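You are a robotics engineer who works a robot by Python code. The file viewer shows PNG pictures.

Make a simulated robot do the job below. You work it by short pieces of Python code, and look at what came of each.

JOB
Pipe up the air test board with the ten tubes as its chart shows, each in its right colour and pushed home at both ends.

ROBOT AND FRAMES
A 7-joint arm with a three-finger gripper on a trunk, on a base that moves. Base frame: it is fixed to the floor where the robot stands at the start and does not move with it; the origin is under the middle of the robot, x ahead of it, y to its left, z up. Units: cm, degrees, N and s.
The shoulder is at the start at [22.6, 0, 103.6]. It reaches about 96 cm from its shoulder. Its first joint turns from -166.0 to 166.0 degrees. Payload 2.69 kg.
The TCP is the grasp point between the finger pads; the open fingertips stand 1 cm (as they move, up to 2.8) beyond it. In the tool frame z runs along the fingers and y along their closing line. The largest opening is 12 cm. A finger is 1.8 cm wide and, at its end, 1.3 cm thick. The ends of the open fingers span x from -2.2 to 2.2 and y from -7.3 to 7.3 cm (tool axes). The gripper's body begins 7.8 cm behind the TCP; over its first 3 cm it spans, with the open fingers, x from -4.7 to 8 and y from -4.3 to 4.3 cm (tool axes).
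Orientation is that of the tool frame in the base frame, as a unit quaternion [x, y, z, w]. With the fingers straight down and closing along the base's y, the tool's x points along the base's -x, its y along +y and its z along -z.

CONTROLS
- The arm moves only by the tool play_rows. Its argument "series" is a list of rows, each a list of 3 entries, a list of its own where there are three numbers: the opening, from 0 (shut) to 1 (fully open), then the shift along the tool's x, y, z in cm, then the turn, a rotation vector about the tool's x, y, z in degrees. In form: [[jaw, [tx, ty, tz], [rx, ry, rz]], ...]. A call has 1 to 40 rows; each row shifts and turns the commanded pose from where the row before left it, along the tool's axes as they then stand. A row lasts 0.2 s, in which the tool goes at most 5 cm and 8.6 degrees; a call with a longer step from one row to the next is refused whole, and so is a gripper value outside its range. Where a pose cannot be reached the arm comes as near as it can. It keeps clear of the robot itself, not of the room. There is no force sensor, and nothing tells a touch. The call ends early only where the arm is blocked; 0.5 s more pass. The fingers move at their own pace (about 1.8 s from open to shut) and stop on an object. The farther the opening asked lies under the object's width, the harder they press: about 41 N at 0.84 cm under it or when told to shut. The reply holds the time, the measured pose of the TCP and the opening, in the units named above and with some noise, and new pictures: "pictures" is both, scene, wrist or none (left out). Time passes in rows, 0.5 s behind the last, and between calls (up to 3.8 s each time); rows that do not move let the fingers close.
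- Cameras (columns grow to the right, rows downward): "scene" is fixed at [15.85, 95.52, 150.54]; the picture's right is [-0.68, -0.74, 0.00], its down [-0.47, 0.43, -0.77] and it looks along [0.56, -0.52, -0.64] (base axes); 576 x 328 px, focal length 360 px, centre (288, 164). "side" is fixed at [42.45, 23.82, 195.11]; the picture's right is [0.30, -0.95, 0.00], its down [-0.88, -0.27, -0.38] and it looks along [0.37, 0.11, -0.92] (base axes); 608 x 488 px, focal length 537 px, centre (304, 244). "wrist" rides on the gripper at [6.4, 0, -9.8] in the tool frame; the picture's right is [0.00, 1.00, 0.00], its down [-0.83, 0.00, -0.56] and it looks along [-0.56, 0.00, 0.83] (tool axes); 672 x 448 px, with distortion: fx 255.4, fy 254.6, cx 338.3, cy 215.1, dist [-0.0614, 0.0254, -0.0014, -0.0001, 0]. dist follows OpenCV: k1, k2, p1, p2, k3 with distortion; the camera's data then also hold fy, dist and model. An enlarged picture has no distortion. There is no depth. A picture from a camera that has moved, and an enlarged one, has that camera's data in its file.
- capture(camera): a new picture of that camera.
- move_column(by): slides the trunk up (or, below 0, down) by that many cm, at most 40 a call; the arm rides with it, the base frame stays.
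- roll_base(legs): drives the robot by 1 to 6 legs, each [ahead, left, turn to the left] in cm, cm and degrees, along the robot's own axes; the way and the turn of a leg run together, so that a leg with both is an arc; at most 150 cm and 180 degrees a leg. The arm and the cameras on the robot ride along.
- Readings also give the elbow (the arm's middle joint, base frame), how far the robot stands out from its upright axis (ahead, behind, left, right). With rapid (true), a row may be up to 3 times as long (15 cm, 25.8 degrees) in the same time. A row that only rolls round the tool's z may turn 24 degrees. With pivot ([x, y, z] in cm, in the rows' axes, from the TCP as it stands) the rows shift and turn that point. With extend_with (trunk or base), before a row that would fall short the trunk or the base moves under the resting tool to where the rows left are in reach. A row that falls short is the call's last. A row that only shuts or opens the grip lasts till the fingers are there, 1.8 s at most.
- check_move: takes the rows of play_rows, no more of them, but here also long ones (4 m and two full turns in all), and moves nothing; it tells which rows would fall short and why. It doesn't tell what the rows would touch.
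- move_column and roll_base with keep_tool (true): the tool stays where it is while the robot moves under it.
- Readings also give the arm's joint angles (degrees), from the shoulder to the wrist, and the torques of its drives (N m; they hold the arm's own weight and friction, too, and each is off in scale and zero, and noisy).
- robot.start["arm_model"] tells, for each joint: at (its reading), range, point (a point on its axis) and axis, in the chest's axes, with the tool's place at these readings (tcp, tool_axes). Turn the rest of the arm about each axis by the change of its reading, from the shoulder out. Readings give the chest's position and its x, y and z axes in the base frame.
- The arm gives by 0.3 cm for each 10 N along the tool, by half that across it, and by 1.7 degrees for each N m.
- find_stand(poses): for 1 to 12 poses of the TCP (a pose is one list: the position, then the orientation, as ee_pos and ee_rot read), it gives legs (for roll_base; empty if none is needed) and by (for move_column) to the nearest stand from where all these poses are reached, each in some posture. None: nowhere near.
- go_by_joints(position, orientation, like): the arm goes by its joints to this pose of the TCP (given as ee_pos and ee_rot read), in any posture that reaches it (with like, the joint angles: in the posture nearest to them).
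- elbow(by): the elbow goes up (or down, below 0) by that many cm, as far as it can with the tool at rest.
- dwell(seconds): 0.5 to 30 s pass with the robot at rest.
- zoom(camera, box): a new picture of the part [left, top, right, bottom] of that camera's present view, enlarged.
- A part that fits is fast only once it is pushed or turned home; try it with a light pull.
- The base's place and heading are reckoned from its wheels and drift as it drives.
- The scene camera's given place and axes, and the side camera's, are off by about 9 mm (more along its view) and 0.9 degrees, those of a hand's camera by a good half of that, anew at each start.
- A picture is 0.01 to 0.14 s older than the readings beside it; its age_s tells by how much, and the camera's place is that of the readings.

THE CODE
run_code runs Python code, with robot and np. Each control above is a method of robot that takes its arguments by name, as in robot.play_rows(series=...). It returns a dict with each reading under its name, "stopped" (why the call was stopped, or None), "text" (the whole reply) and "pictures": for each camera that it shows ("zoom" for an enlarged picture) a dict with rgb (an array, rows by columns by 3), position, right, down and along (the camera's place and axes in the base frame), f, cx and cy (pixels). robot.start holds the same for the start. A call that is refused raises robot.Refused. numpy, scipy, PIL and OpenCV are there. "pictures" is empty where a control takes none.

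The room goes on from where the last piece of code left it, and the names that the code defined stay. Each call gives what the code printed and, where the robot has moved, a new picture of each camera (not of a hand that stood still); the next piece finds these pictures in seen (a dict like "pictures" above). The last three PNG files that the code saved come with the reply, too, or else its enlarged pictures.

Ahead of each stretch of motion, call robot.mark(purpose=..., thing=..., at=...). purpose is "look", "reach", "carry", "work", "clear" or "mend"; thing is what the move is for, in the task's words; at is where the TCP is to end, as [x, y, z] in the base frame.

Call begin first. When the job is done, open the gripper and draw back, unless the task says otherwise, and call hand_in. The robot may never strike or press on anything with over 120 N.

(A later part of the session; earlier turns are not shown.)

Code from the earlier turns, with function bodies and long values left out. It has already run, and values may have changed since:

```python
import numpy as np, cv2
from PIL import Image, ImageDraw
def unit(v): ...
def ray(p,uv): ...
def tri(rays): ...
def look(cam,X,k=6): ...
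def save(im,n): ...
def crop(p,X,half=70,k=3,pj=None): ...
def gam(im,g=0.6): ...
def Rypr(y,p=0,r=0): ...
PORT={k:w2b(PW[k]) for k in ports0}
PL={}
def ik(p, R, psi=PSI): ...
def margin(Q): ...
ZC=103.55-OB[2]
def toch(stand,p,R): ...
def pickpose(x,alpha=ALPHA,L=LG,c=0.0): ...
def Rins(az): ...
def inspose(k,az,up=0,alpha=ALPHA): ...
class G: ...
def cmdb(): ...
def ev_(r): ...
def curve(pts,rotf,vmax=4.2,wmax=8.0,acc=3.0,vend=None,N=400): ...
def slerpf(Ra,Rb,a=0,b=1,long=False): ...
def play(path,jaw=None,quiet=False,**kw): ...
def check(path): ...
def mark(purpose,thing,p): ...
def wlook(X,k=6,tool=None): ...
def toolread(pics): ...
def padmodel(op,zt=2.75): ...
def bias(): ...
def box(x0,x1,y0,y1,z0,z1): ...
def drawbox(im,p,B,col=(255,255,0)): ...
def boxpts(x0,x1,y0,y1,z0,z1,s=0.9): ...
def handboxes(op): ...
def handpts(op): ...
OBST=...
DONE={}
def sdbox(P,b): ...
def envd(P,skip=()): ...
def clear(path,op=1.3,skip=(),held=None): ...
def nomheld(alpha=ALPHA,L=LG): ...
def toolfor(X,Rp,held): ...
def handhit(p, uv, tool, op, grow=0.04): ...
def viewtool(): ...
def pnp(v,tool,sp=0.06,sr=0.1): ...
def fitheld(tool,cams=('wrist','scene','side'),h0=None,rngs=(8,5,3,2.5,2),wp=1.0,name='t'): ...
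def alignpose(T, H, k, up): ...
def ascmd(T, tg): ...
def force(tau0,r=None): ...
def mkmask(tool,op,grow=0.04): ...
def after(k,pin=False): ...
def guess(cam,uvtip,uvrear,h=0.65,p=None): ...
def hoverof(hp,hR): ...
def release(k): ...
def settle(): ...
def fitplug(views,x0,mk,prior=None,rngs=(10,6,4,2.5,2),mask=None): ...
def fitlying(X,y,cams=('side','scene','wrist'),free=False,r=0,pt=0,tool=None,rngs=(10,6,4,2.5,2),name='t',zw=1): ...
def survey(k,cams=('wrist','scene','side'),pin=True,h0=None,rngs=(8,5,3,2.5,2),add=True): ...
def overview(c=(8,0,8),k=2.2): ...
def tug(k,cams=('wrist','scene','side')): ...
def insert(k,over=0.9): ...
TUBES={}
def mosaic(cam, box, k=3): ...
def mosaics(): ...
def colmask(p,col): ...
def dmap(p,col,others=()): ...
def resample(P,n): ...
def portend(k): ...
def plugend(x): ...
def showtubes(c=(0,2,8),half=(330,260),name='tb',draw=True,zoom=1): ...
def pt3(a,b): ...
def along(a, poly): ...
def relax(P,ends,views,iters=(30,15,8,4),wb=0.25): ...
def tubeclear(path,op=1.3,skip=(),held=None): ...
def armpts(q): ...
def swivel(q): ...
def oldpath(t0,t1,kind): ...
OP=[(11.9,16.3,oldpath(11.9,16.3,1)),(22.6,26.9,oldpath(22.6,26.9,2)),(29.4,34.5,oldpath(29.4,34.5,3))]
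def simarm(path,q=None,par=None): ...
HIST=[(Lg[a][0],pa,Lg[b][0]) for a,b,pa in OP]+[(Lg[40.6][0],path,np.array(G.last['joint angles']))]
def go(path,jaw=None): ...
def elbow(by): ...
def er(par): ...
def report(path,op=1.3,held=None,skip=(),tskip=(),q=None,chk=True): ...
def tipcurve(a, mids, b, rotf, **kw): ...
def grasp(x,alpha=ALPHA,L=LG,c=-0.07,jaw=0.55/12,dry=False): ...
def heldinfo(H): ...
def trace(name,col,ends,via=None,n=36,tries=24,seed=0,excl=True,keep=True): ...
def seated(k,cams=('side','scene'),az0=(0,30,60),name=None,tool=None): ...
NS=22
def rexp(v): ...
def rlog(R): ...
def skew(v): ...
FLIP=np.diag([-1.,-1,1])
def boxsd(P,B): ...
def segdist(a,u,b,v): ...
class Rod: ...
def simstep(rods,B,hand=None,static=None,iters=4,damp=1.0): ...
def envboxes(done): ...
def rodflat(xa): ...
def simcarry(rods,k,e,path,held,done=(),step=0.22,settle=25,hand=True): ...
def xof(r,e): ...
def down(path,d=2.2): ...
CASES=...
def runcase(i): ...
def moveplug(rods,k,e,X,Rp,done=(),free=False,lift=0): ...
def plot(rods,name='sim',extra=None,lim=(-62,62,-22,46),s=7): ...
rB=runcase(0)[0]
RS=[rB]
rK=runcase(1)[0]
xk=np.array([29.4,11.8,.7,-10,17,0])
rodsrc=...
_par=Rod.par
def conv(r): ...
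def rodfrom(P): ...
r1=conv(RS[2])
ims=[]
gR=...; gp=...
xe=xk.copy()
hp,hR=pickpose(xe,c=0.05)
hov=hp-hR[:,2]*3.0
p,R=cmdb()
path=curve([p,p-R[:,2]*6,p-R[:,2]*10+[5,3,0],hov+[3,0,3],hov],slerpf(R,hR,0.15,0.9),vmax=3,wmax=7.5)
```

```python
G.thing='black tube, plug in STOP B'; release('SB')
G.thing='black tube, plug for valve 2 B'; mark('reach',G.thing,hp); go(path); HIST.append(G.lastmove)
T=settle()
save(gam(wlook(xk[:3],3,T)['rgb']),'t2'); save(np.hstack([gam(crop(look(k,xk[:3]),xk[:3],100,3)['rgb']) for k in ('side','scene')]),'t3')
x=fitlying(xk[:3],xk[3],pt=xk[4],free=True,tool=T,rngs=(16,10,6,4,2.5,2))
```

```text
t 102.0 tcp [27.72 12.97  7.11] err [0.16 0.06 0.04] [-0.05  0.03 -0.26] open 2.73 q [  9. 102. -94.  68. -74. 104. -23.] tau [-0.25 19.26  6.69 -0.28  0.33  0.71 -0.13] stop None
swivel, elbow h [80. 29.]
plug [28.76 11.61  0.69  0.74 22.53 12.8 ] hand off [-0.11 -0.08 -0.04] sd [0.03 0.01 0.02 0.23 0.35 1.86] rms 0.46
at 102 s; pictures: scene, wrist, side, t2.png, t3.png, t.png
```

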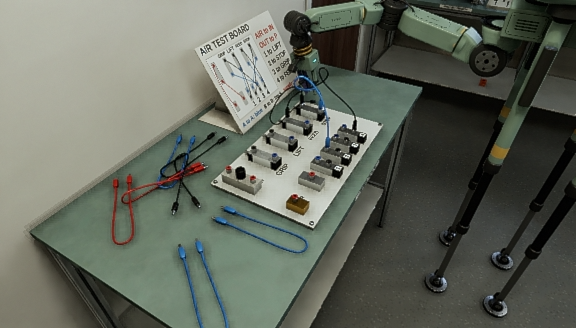

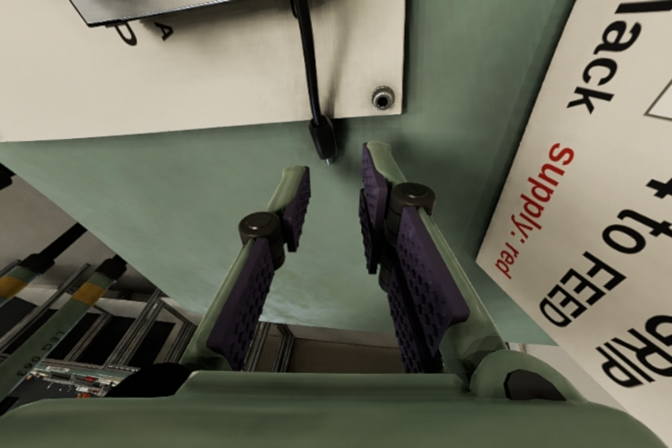

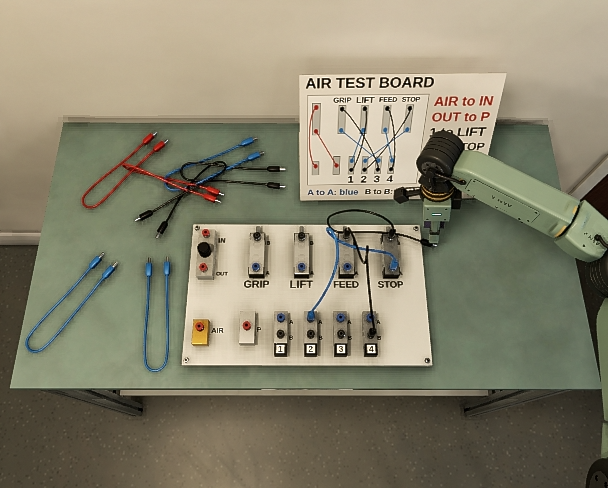

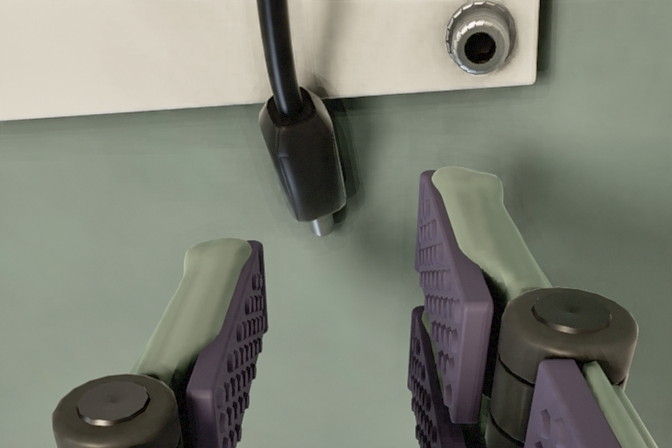

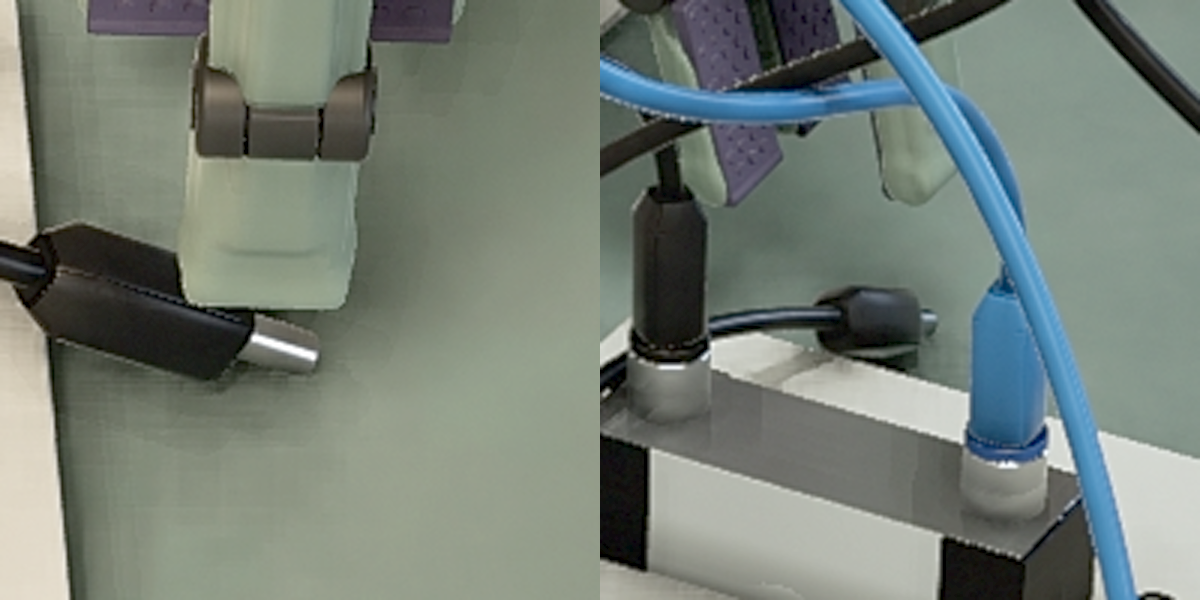

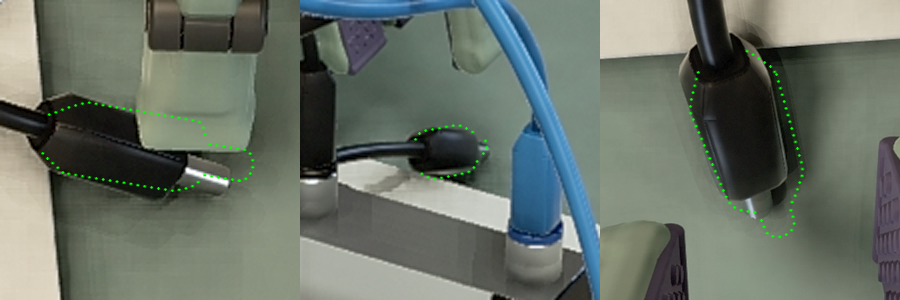

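```python
def from2(views,tips,rears):
    a,ea=tri([ray(v,q) for v,q in zip(views,tips)]); b,eb=tri([ray(v,q) for v,q in zip(views,rears)]); d=unit(a-b)
    x=np.r_[(a+b)/2+d*0.81,np.degrees(np.arctan2(d[1],d[0])),-np.degrees(np.arcsin(d[2])),0]; print('len',np.linalg.norm(a-b).round(2),np.round(ea+eb,2),x); return x
V3=[crop(look(k,xk[:3]),xk[:3],100,3) for k in ('side','scene')]+[wlook(xk[:3],3,T)]
x0=from2(V3,[(317,360),(332,323),(322,229)],[(35,266),(235,316),(288,107)])
t=[]
for r_ in (-25,0,25):
    x=fitlying(x0[:3],x0[3],pt=x0[4],r=r_,free=True,tool=T,rngs=(5,3,2,2),zw=5); t.append(np.array(Image.open('t.png')))
save(np.vstack(t),'t')
```

```text
len 4.53 [0.07 0.03 0.06 0.07 0.07 0.05] [28.47 11.37  0.8  -4.96 27.53  0.  ]
plug [ 28.32  11.4    0.82  -4.04  27.4  -27.18] hand off [-0.11 -0.09  0.01] sd [0.01 0.01 0.02 0.15 0.2  0.77] rms 0.44
plug [ 28.33  11.42   0.82  -3.63  27.73 -21.63] hand off [-0.09 -0.09 -0.  ] sd [0.01 0.01 0.02 0.17 0.22 0.89] rms 0.45
plug [28.34 11.41  0.78 -4.51 27.38  9.86] hand off [-0.08 -0.02 -0.04] sd [0.01 0.01 0.02 0.16 0.25 0.9 ] rms 0.45
at 102 s; pictures: t.png
```

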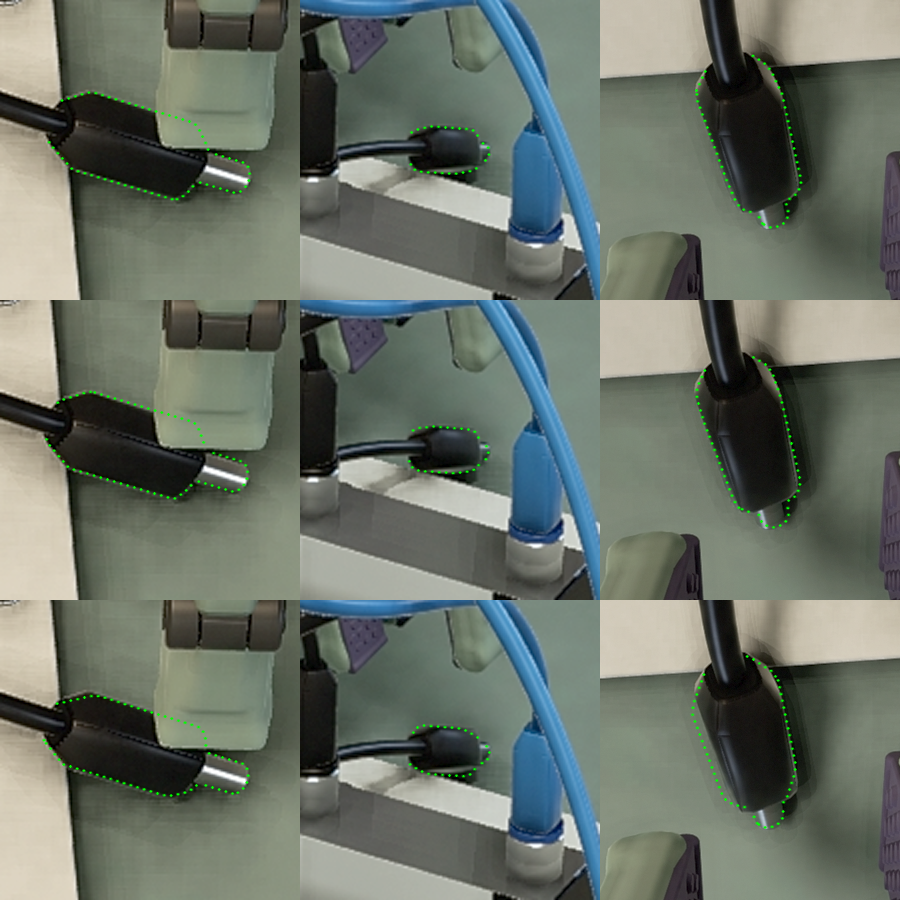

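```python
x=fitlying(x0[:3],x0[3],pt=x0[4],r=-20,free=True,tool=T,rngs=(4,2.5,2),zw=5,name='t')
for r_ in (-18,-12,-8,0):
    for L,c in ((1.85,0),(1.85,-0.15),(2.0,-0.1)):
        xx=x.copy(); xx[5]=r_; hp,hR=pickpose(xx,L=L,c=c); print(r_,L,c,clear([(hp,hR)],2.7),clear([(hp,hR)],2.2),clear([(hp,hR)],1.3),tubeclear([(hp,hR)],2.7,skip=()))
```

```text
plug [ 28.33  11.4    0.82  -3.84  27.75 -23.76] hand off [-0.1  -0.11 -0.01] sd [0.01 0.01 0.02 0.16 0.21 0.87] rms 0.45
-18 1.85 0 [(-0.25, 'board')] [(-0.18, 'board')] [(-0.05, 'board')] [(0.1, 'K1')]
-18 1.85 -0.15 [(-0.37, 'board')] [(-0.3, 'board')] [(-0.18, 'board')] [(0.1, 'K1')]
-18 2.0 -0.1 [(-0.26, 'board')] [(-0.19, 'board')] [(-0.07, 'board')] [(0.1, 'K1')]
-12 1.85 0 [(-0.02, 'board')] [(0.02, 'board')] [(0.11, 'board')] [(0.1, 'K1')]
-12 1.85 -0.15 [(-0.15, 'board')] [(-0.11, 'board')] [(-0.02, 'board')] [(0.1, 'K1')]
-12 2.0 -0.1 [(-0.04, 'board')] [(0.01, 'board')] [(0.09, 'board')] [(0.1, 'K1')]
-8 1.85 0 [(0.13, 'board')] [(0.16, 'board')] [(0.22, 'board')] [(0.1, 'K1')]
-8 1.85 -0.15 [(-0.0, 'board')] [(0.03, 'board')] [(0.08, 'board')] [(0.1, 'K1')]
-8 2.0 -0.1 [(0.11, 'board')] [(0.14, 'board')] [(0.2, 'board')] [(0.1, 'K1')]
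0 1.85 0 [(0.44, 'board')] [(0.44, 'board')] [(0.44, 'board')] [(0.3, 'K1')]
0 1.85 -0.15 [(0.31, 'board')] [(0.31, 'board')] [(0.31, 'board')] [(0.2, 'K1')]
0 2.0 -0.1 [(0.43, 'board')] [(0.43, 'board')] [(0.43, 'board')] [(0.2, 'K1')]
at 102 s; pictures: t.png
```

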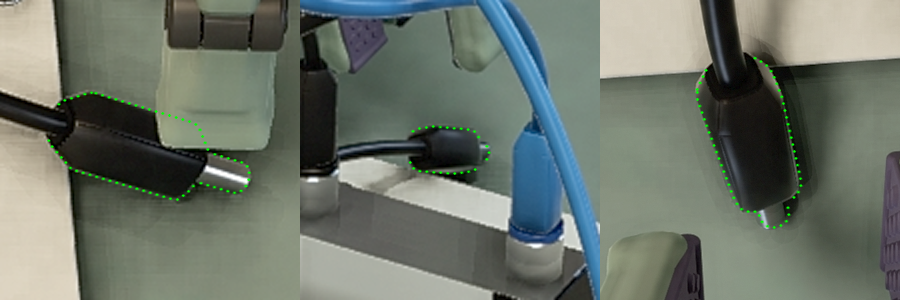

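```python
xx=x.copy(); xx[5]=-8; grasp(xx,L=1.9,c=-0.1)
T=settle(); G.usepin=True; H=fitheld(T,h0=(G.held[0]+G.held[1]@[0,0,0.1],G.held[1]),wp=0.4,rngs=(10,6,4,2.5,2)); heldinfo(H)
p,R=cmdb(); gp,gR=toolfor(PORT['2B']+[0,0,2.4],Rins(95),nomheld())
path=curve([p,p+[3,1,13],np.array([30,-3,23.]),np.array([15,-18,23.]),gp+[0,-2,6],gp],slerpf(R,gR,0.1,0.72),vmax=3,wmax=7.5); report(path,held=G.held,tskip=('K1',))
```

```text
t 104.9 tcp [27.4  11.69  4.49] err [ 0.08 -0.1   0.04] [-0.2  -0.   -0.22] open 1.36 q [ 17.  99. -90.  79. -75.  94. -27.] tau [ 0.12 18.34  7.75  0.5   0.4   0.3  -0.17] stop None
held [-0.07 -0.11  0.   -8.27  1.31 -0.01] sd [0.01 0.   0.01 0.96 0.27 0.14] rms 0.5
vs nominal: shift [-0.02 -0.11  0.1 ] rot [-8.27  1.31 -0.01]
  thumb corner [-1.82 -0.51 -0.25]  rear finger inner [-1.41  0.74  0.17]  rear finger outer [-2.97  0.86 -0.7 ]  front finger inner [-0.67  0.68  0.58]
rows 31 every row is in reach
 env 0.4table 1.9table 4.3 7.1 8.2 9.3 10.4 11.0 11.3 11.7 11.9 12.1 12.3 12.7 13.0 13.4 13.8 13.6 12.7 11.8 10.9 10.0 9.2 8.4 8.2 8.3 6.5 4.2 2.8 1.42B 1.02B
 tubes 7.4 7.9 9.1 10.4 10.5 10.7 10.7 10.8 10.9 11.1 11.3 11.5 11.9 12.2 12.2 11.6 11.1 10.5 10.0 9.3 8.6 8.1 7.7 7.1 6.7 7.1 7.0 5.3 3.7 2.9 2.6
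 arm to tubes 15.2 env (16.0, 'chart') margin 0.0 q end [ -35.  118. -113.  107. -115.  103.  132.] elbow 37
 arm to tubes 15.2 env (16.0, 'chart') margin 0.0 q end [ -38.  124. -120.  107. -110.   97.  135.] elbow 40
at 105 s; pictures: scene, wrist, side, g.png, t.png
```

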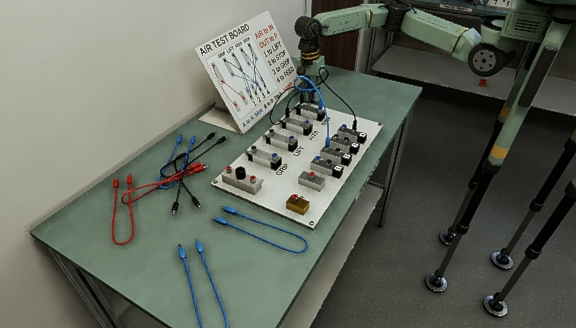

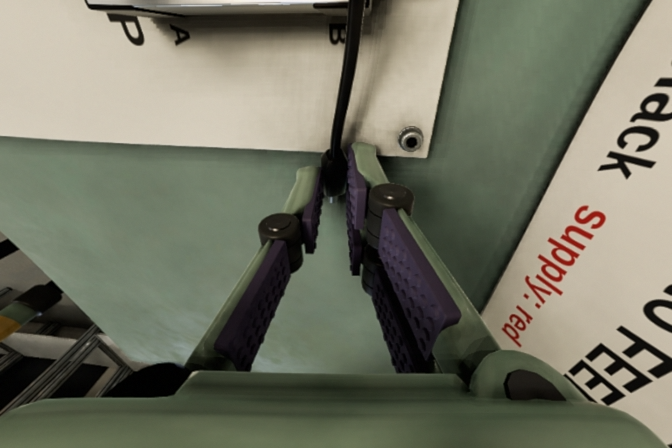

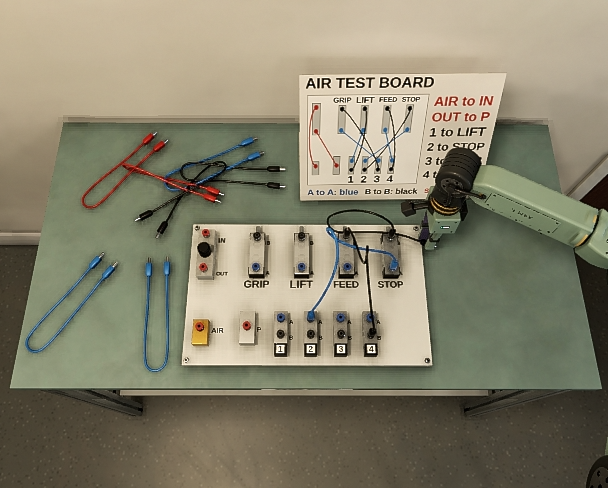

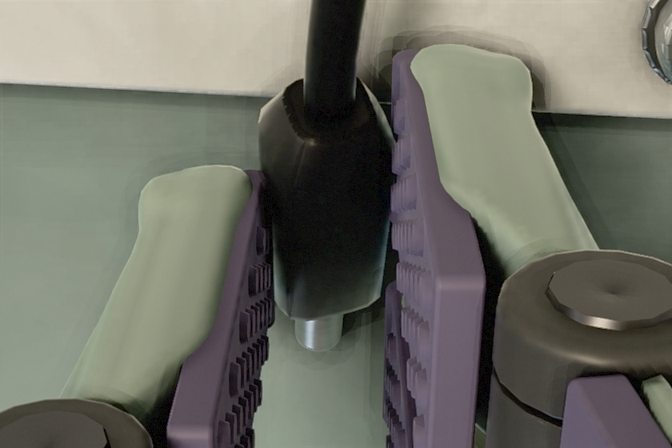

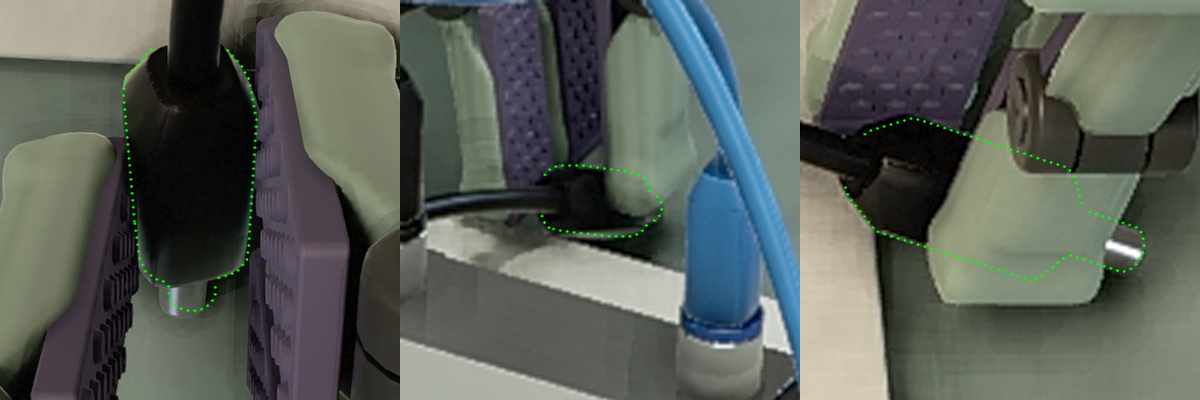

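```python
G.held=(H[0],H[1]@ev_([-3,0,-2]))
gp,gR=toolfor(PORT['2B']+[0,0,2.4],Rins(95),(H[0],nomheld()[1]@ev_([0,1,-2])))
full=curve([p,p+[3,1,13],np.array([30,-3,23.]),np.array([15,-18,23.]),gp+[0,-2,6],gp],slerpf(R,gR,0.1,0.72),vmax=3,wmax=7.5)
mid=full[15]; print(mid[0])
pa=curve([p,p+[2,1,12],mid[0]+[2,5,0],mid[0]],slerpf(R,mid[1],0.15,1.0),vmax=3,wmax=7.5); print(check(pa))
mark('carry','black tube, plug to valve 2 B',gp); play(pa)
overview((15,3,12))
```

```text
[25.32 -5.93 22.37]
every row is in reach
t 108.6 tcp [25.24 -5.91 22.34] err [-0.08  0.02 -0.03] [-0.22 -0.15  0.16] open 1.36 q [ 32. 111. -60. 134. -94.  92.  68.] tau [ 0.35 10.29  6.16 -2.22 -1.05  0.05 -0.26] stop None
at 109 s; pictures: scene, wrist, side, v1.png, v2.png
```

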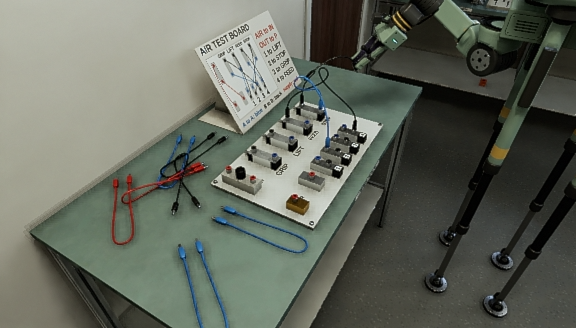

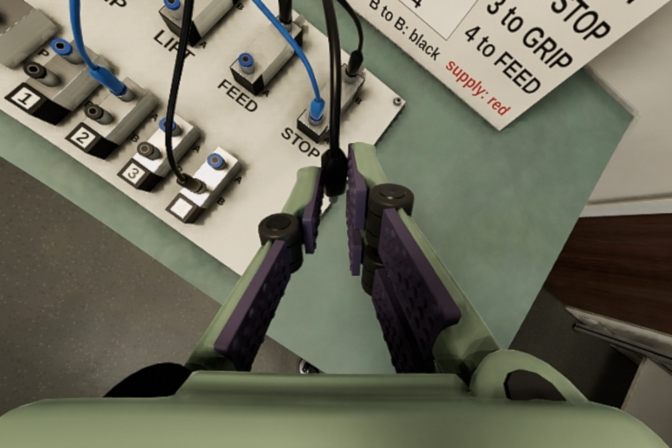

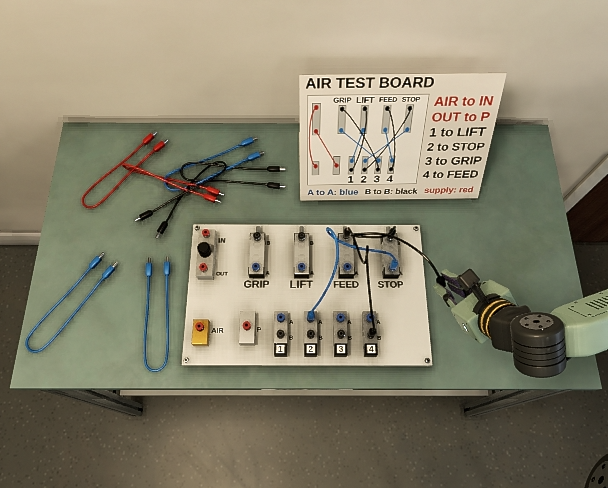

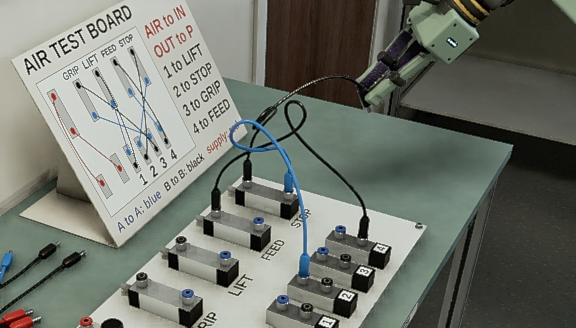

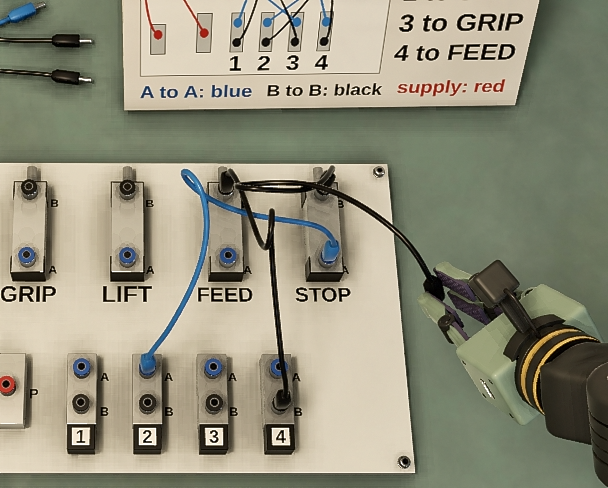

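```python
p,R=cmdb()
path=curve([p,np.array([17,-14,22.]),gp+[1,-2,8],gp],slerpf(R,gR,0.0,0.65),vmax=3,wmax=7.5); report(path,held=G.held,tskip=('K1',)); assert 'every row' in check(path)
go(path); T,H=survey('2B',rngs=(12,8,5,3,2)); heldinfo(H); overview((10,0,12))
```

```text
rows 16 every row is in reach
 env 13.5 13.6 12.5 11.1 9.8 8.9 8.2 7.7 7.2 7.0 6.9 5.8 3.7 2.5 1.52B 1.02B
 tubes 11.3 10.5 9.3 8.1 7.2 6.3 5.7 5.3 4.8 4.6 5.4 5.7 4.5 3.3 2.7 2.5
 arm to tubes 18.6 env (19.1, '4B') margin 2.0 q end [ -34.  117. -112.  106. -115.  104.  129.] elbow 37
 arm to tubes 16.6 env (17.3, '4B') margin 0.0 q end [ -32.  110. -105.  106. -121.  111.  126.] elbow 33
t 112.2 tcp [  0.98 -12.87  10.12] err [0.02 0.03 0.07] [ 0.   -0.03 -0.25] open 1.37 q [ -32.  111. -106.  105. -120.  110.  126.] tau [ 0.1  16.25  6.57 -0.99 -1.17  1.22 -0.24] stop None
swivel, elbow h [64. 34.]
['OUT', 'GB', 'GA', 'LB', 'LA', 'FA', 'AIR', 'P', '1A', '1B', '3A', '3B', '4A']
pnp [ 0.07 -0.03  0.09 -0.11  0.02  0.02] res 0.0034415387580999427
held [-0.07 -0.08  0.13 -0.55 -1.78  0.14] sd [0.01 0.   0.01 0.58 0.17 0.1 ] rms 0.47
face [-0.02 -0.07  2.39] tip [-0.01 -0.11  1.01] dir [ 0.01 -0.03 -1.  ] true-cmd [ 0.02  0.08 -0.08]
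vs nominal: shift [-0.1  -0.16  0.25] rot [-11.87  -0.59  -1.66]
  thumb corner [-1.74 -0.47 -0.36]  rear finger inner [-1.35  0.77  0.12]  rear finger outer [-2.95  0.89 -0.69]  front finger inner [-0.61  0.71  0.5 ]
at 112 s; pictures: scene, wrist, side, t.png, v1.png, v2.png
```

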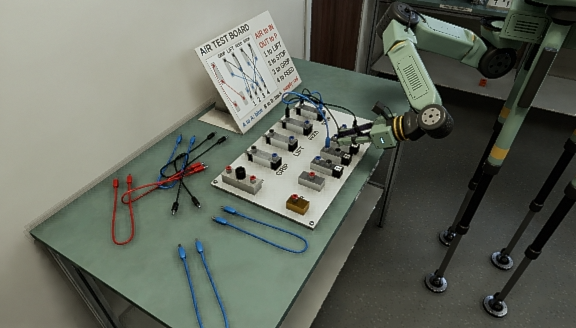

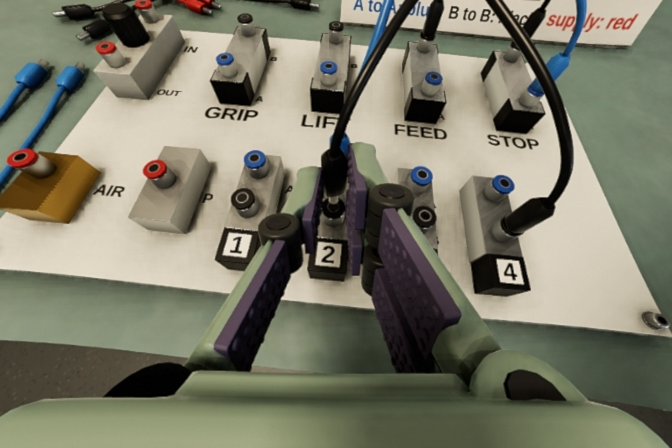

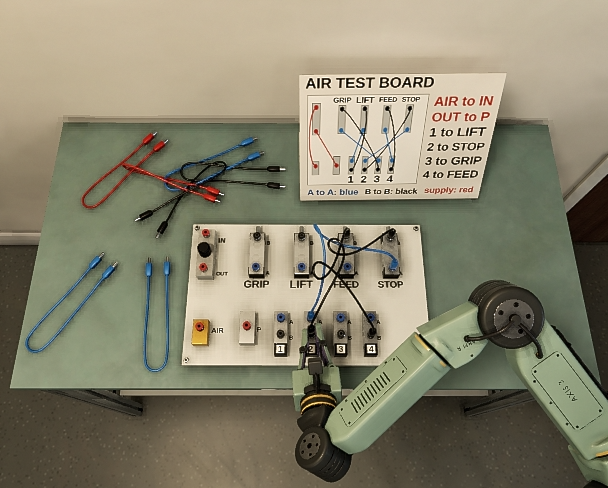

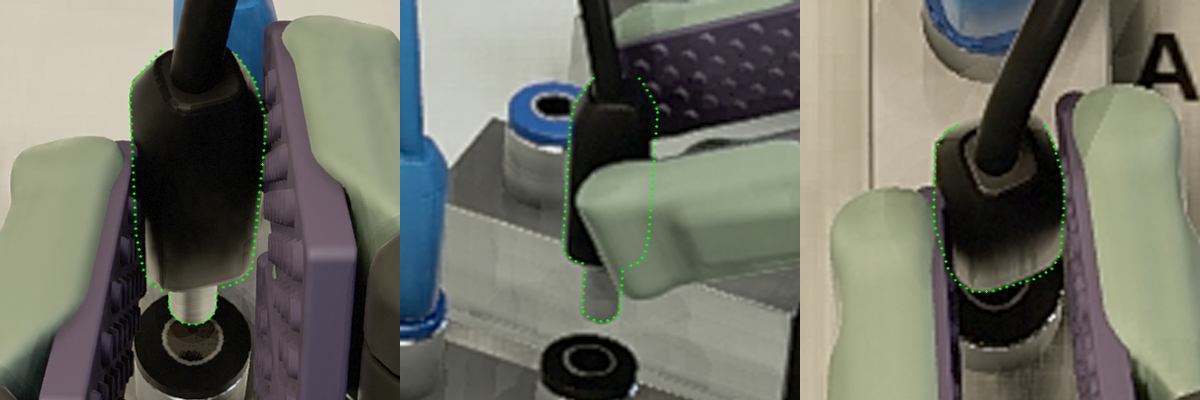

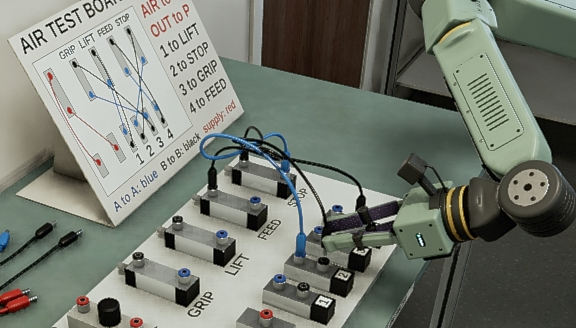

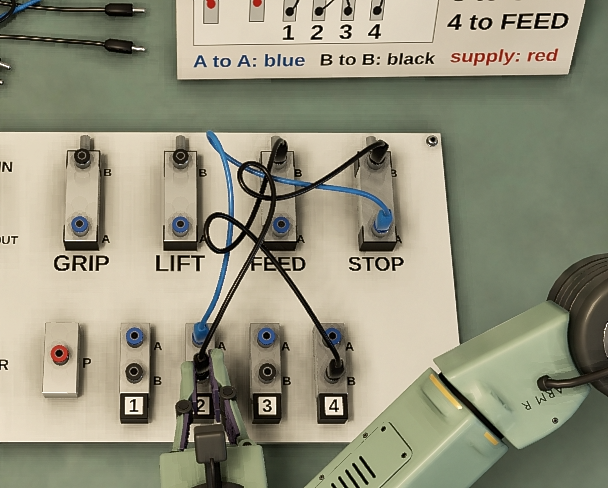

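```python
G.held=G.H; T,H=survey('2B',h0=(G.H[0],G.H[1]@ev_([-7,0,0])),rngs=(4,2.5,2),add=False); save(np.hstack(G.ims),'t0')
print(clear([alignpose(G.T,G.H,'2B',0)],skip=('2B',)))
if insert('2B'):
    f=tug('2B'); DONE['2B']='K1a'
    mosaics(); showtubes((8,2,10),draw=False)
```

```text
['OUT', 'GB', 'GA', 'LB', 'LA', 'FA', 'AIR', 'P', '1A', '1B', '3A', '3B', '4A']
pnp [ 0.07 -0.03  0.09 -0.11  0.02  0.02] res 0.0034541156801462347
held [ 0.01  0.   -0.01  2.5  -0.19 -0.26] sd [0.01 0.   0.01 0.65 0.17 0.11] rms 0.5
face [-0.02 -0.07  2.38] tip [-0.01 -0.11  1.01] dir [ 0.01 -0.03 -1.  ] true-cmd [ 0.02  0.08 -0.08]
[(0.36, 'v0')]
stage1 face 0.76 F [-0.16  0.39  6.88]
stage2 face 0.27 F [ 1.28  1.41 17.88]
pull F [-1.76  0.73 -7.51] face by reading 0.37
['OUT', 'GA', 'LA', 'FA', 'P', '1A', '1B', '3A', '3B', '4A']
pnp [ 0.01 -0.07  0.04 -0.03  0.05 -0.02] res 0.004570099109525054
held [ 0.11  0.04 -0.06  0.8   0.94  1.19] sd [0.01 0.01 0.01 0.61 0.23 0.19] rms 0.43
face [ 0.01  0.02 -0.03] tip [ 0.03  0.04 -1.41] dir [ 0.02  0.01 -1.  ] true-cmd [ 0.01  0.04 -0.28]
at 117 s; pictures: scene, wrist, side, t0.png, t.png, tb.png
```

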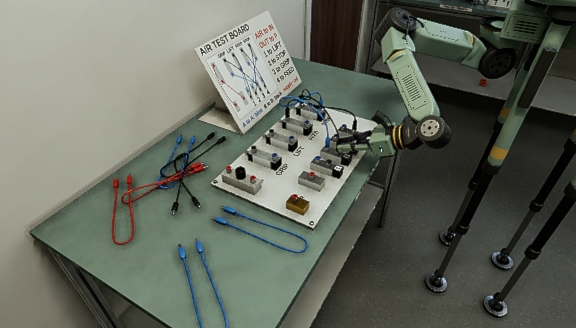

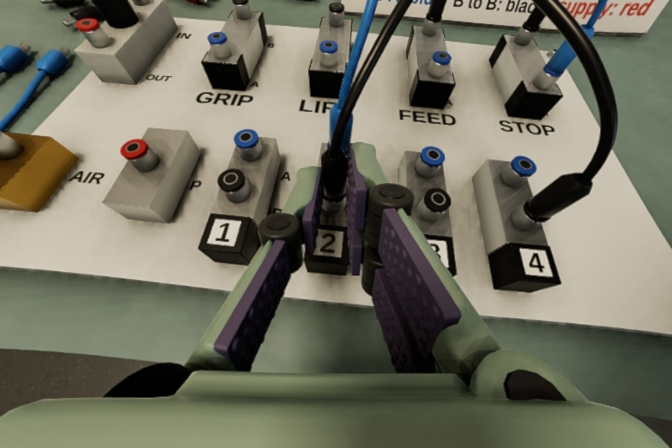

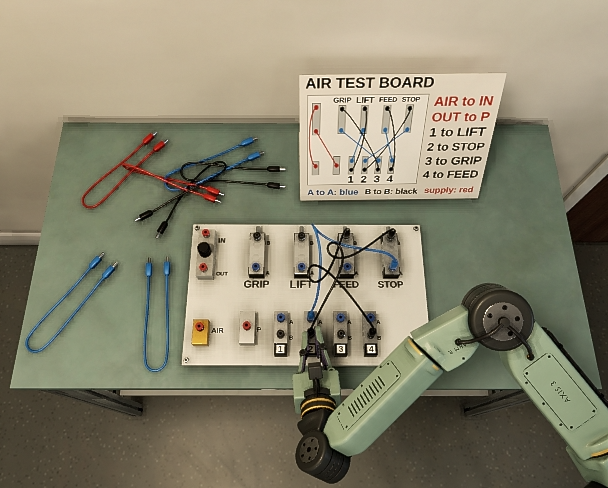

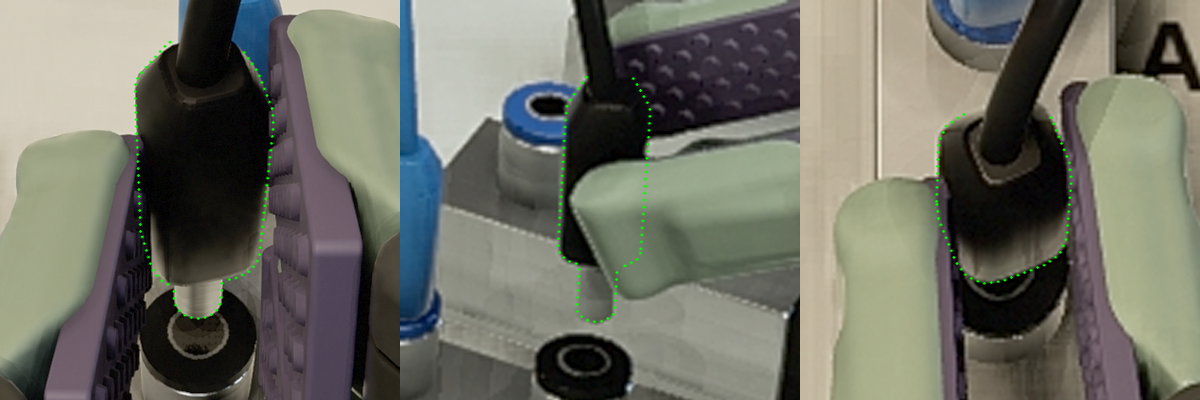

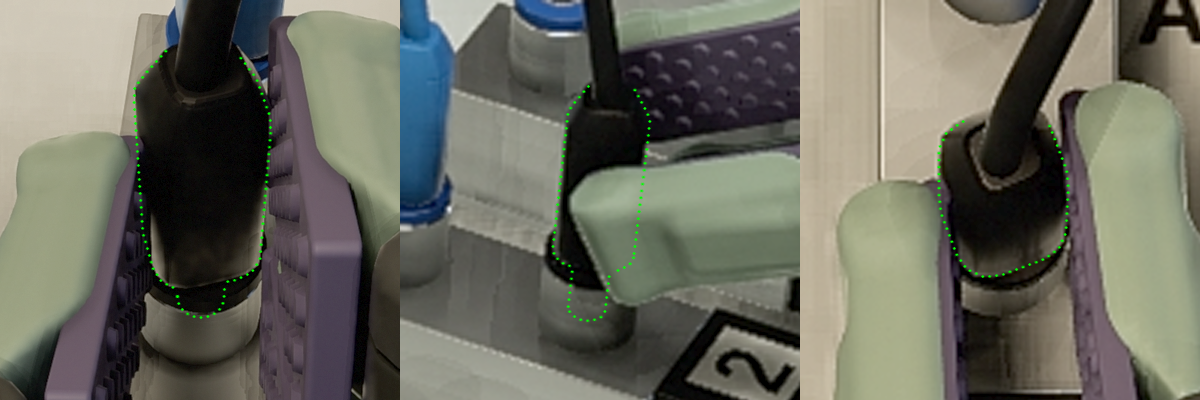

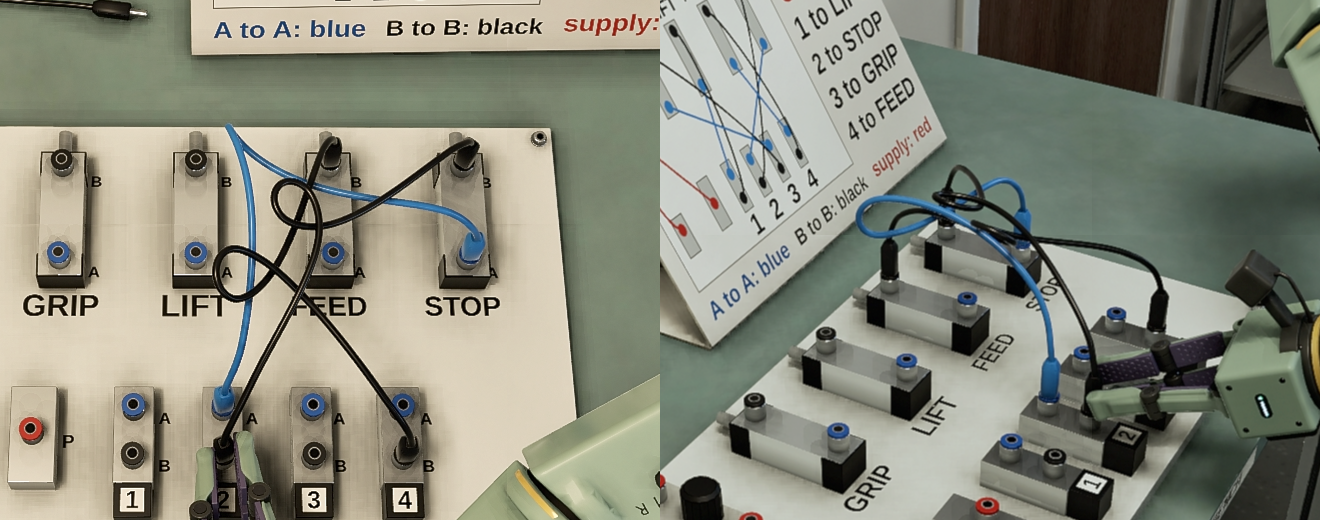

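```python
b1=[(1022,205),(1005,181),(970,195),(930,222),(890,233),(862,225)]; b2=[(862,225),(865,203),(900,197),(960,208),(1010,245),(1045,300),(1051,355)]
via=[along(a,b1) for a in [(440,205),(340,192),(270,168)]]+[along((230,126),b1+b2[1:3])]+[along(a,b2) for a in [(250,200),(248,300)]]
trace('B3','B',(portend('SA'),portend('2A')),via=via)
TUBES.pop('K1'); TUBES.pop('K2')
trace('K2','K',(portend('FB'),portend('4B')),via=[(7.8,9,12.5),(6.3,4,14.5),(4.3,0,16),(2,-2.5,18),(0.5,-1.5,19.5),(1.5,0.3,19),(5,-2,16.5),(9,-6,14)])
trace('K1','K',(portend('SB'),portend('2B')),via=[(16.5,9.5,12.5),(11,5,14.7),(7,3.5,16),(4.5,4.5,17.5),(5,6,19),(7,4,19),(6,-1,17),(3,-7,14)])
showtubes((8,2,10))
for k,P in TUBES.items(): print(k,P[::3].round(1).tolist())
```

```text
[15.32  5.23 12.26] 0.0
[ 8.44  5.7  13.42] 0.01
[ 3.77  7.49 13.29] 0.01
[ 1.01  9.05 16.52] 0.06
[ 2.22  3.53 17.36] 0.02
[ 2.1  -2.62 15.41] 0.01
B3 cost [2.62] top [ 1.67  6.19 17.48]
K2 cost [3.9] top [ 1.4  -1.   19.09]
K1 cost [5.73] top [ 5.89  3.06 18.66]
B3 [[18.4, 4.2, 8.7], [16.8, 4.5, 11.8], [13.3, 4.9, 13.3], [9.6, 5.4, 13.5], [6.1, 6.6, 13.1], [2.9, 8.6, 12.9], [1.0, 9.2, 15.7], [1.7, 6.2, 17.5], [2.3, 2.6, 16.8], [2.3, -1.0, 15.5], [1.9, -4.2, 13.5], [0.9, -6.4, 10.7]]
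K2 [[8.6, 11.4, 8.7], [8.1, 9.9, 11.8], [6.7, 6.8, 13.4], [5.4, 3.4, 14.4], [4.1, -0.0, 15.1], [1.8, -2.8, 16.2], [0.6, -1.9, 19.0], [3.3, -0.6, 17.6], [5.5, -2.1, 15.0], [8.0, -4.5, 13.5], [10.3, -7.3, 12.4], [12.5, -9.7, 10.5]]
K1 [[18.4, 11.4, 8.7], [17.3, 10.0, 11.6], [14.6, 7.9, 13.2], [11.9, 5.4, 13.9], [8.6, 3.8, 13.9], [5.5, 5.2, 15.4], [5.2, 4.1, 18.5], [6.7, 1.3, 17.2], [6.0, -0.9, 14.3], [4.2, -4.2, 13.9], [2.2, -7.2, 13.0], [0.8, -9.7, 10.7]]
at 117 s; pictures: tb.png
```

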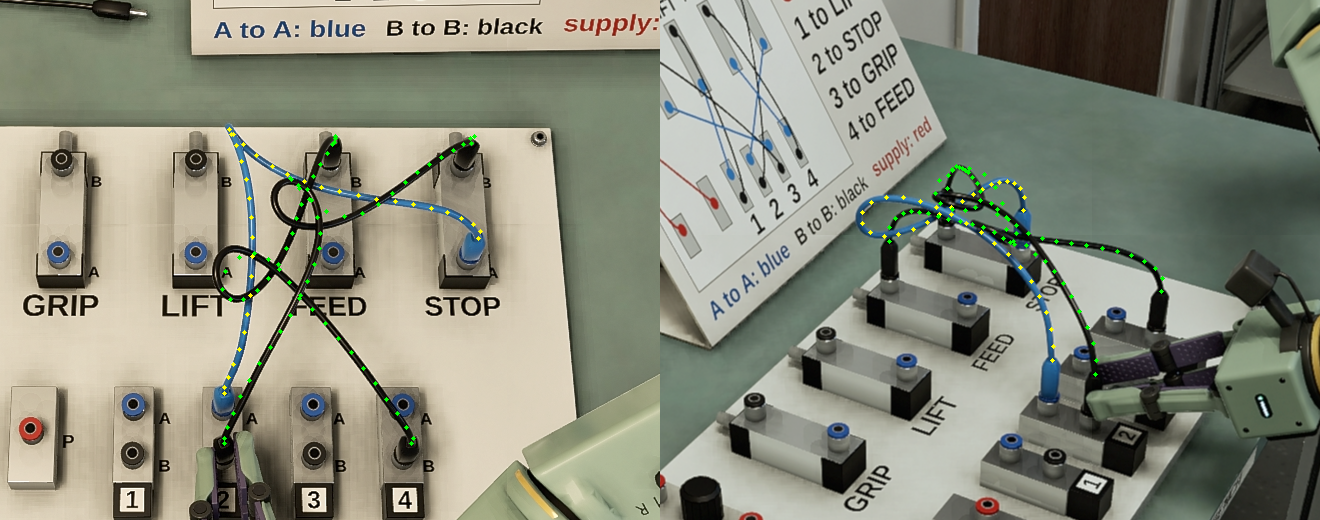

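```python
def best(stand,p,R,side,hmin=16):
    Q,ps,E=ik(*toch(stand,p,R),np.arange(0,140,4.)*side)
    if len(Q)==0: return -99
    m=np.minimum(margin(Q),(E[:,2]+ZC-hmin)*3); m=np.minimum(m,(Q[:,3]-25)); m=np.where((Q[:,1]>0)&(Q[:,5]>0),m,-98)
    return int(m.max())
picks=['B1b','B2a','B2b','K4a','K4b','K3a','B4a','B4b','R2b','R1a','R1b']
ins=[('LA',0),('LB',0),('GA',0),('GB',0),('1A',45),('1A',80),('1B',60),('1B',90),('3A',100),('3B',90),('OUT',0),('OUT',60),('IN',0),('P',90),('AIR',90),('AIR',45),('FA',138),('4A',190)]
print(picks,ins)
for side in (1,-1):
    for sh in [(-55,-35),(-45,-35),(-45,-45),(-35,-35),(-35,-45),(-25,-35),(-25,-45),(-10,-35),(-10,-45),(10,-35),(25,-35)]:
        stand=(sh[0],sh[1]-22.6,90)
        print(side,sh,' '.join('%3d'%best(stand,*pickpose(PL[k]),side) for k in picks),'|',' '.join('%3d'%best(stand,*inspose(k,az),side) for k,az in ins))
save(np.vstack([crop(look('side',np.array([-26,28,1.]),6),np.array([-26,28,1.]),230,2)['rgb']]),'p1'); save(cv2.resize(gam(look('scene',np.array([-28,28,1.]),6)['rgb'],.7),None,fx=2,fy=2,interpolation=cv2.INTER_CUBIC),'p2')
```

```text
['B1b', 'B2a', 'B2b', 'K4a', 'K4b', 'K3a', 'B4a', 'B4b', 'R2b', 'R1a', 'R1b'] [('LA', 0), ('LB', 0), ('GA', 0), ('GB', 0), ('1A', 45), ('1A', 80), ('1B', 60), ('1B', 90), ('3A', 100), ('3B', 90), ('OUT', 0), ('OUT', 60), ('IN', 0), ('P', 90), ('AIR', 90), ('AIR', 45), ('FA', 138), ('4A', 190)]
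1 (-55, -35)   4  13  13 -99  -7  21 -99   6  21  27  26 |  20  21  13  14  13  24  18  24  26  26   6   1   9  20  10 -13 -99 -99
1 (-45, -35)   5   5   8  10  24  23  10  27  18  26  26 |  13  14   6   9  -2  15   1  16  26  25   2  -9   5   9  -6 -25 -99 -99
1 (-45, -45)  23  22  25 -99 -99   7 -99 -99  14 -99 -99 |  15  19  10  13   7  20   7  25  26  25   6   5   9  13  -1 -10 -99 -99
1 (-35, -35)  11   1   2  24  20  26  23  26  15  27  26 |   6   9   3   5 -16  -2 -14   4  25  17   0 -14   3  -7 -22 -26  27 -99
1 (-35, -45)  20  19  20 -99 -99  18 -99 -99  18 -99 -99 |  10  13   6   9  -3   4  -7   7  26  27   4   2   7  -1 -14 -11  17 -99
1 (-25, -35)  16   4   3  21  19  27  26  26  14  24  27 |   3   5   0   3 -24 -17 -29 -12  16   8   0 -10   2 -23 -36 -16  26  -8
1 (-25, -45)  19  21  20 -99 -99  19 -99 -99  13 -99 -99 |   6   9   4   6  -8  -9 -17  -7  21  11   2   4   6 -15 -22  -5  27 -99
1 (-10, -35)  16  17  13  18  16  27  17  23  14 -99  -3 |   0   2   0   1 -16 -34 -29 -35  -9 -16   0   1   2 -36 -23  -2  27  16
1 (-10, -45)  19  27  27 -99 -99   0 -99 -99 -99 -99 -99 |   2   6   2   6  -3 -19 -17 -24  -2 -11   3   7   1 -22 -15   1  27  13
1 (10, -35)  19  24  24 -99  15   9 -99  -3 -99 -99 -99 |   1   2   0  -1  -6 -11  -3 -18 -34 -36  -7   3 -99  -7   1   1   2  26
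1 (25, -35) -99  27  26 -99 -99 -99 -99 -99 -99 -99 -99 |  -1  -5 -13 -99   1   2   1   1 -19 -14 -99   8 -99   2   6   1  -6  12
-1 (-55, -35)   4  13  18 -99  -7  14 -99   6  26   7   7 |  27  26  27  26  13   9  13   7  13  13  23   1  27   4   1 -13 -99 -99
-1 (-45, -35)   5   5   8  10  26  14  10  17  27  11  11 |  27  26  24  27  -2   5   1   3   8   8  21  -9  27   1  -6 -25 -99 -99
-1 (-45, -45)  13  22  25 -99 -99   7 -99 -99  14 -99 -99 |  26  27  26  26   7  13   7   7  12  11  27   5  26   7  -1 -10 -99 -99
-1 (-35, -35)  -2   1   2  27  26  15  23  18  27  18  18 |  24  27  21  27 -16  -2 -14   0   4   4  24 -14  27  -7 -22 -26   3 -99
-1 (-35, -45)   0  19  20 -99 -99  16 -99 -99  18 -99 -99 |  26  26  27  26  -3   4  -7   5   8   7  27   2  26  -1 -14 -11   6 -99
-1 (-25, -35)  12   4   3  27  26  15  26  24  26  24  27 |  21  27  23  27 -24 -17 -29 -12   2   1  27 -10  26 -23 -36 -16   3 -13
-1 (-25, -45)  12  21  20 -99 -99  17 -99 -99  13 -99 -99 |  27  26  26  26  -8  -9 -17  -7   6   5  26   4  27 -15 -22  -5   8 -99
-1 (-10, -35)  27  17  13  27  26  17  17  26  27 -99  -3 |  26  27  27  26 -16 -34 -29 -35  -9 -16  26   5  26 -36 -23   5   1  -1
-1 (-10, -45)  28  24  27 -99 -99   0 -99 -99 -99 -99 -99 |  26  26  26  27  -3 -19 -17 -24  -2 -11  27  18  24 -22 -15  13   4  -2
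-1 (10, -35)  27   6   0 -99  17   9 -99  -3 -99 -99 -99 |  26  26  23  20  12 -11   1 -18 -34 -36   5  27 -99  -7   9  26   1   1
-1 (25, -35) -99  26  20 -99 -99 -99 -99 -99 -99 -99 -99 |  16  11  -6 -99  26  13  21   6 -19 -14 -99  27 -99  16  23  25  -6  -3
at 117 s; pictures: p1.png, p2.png
```

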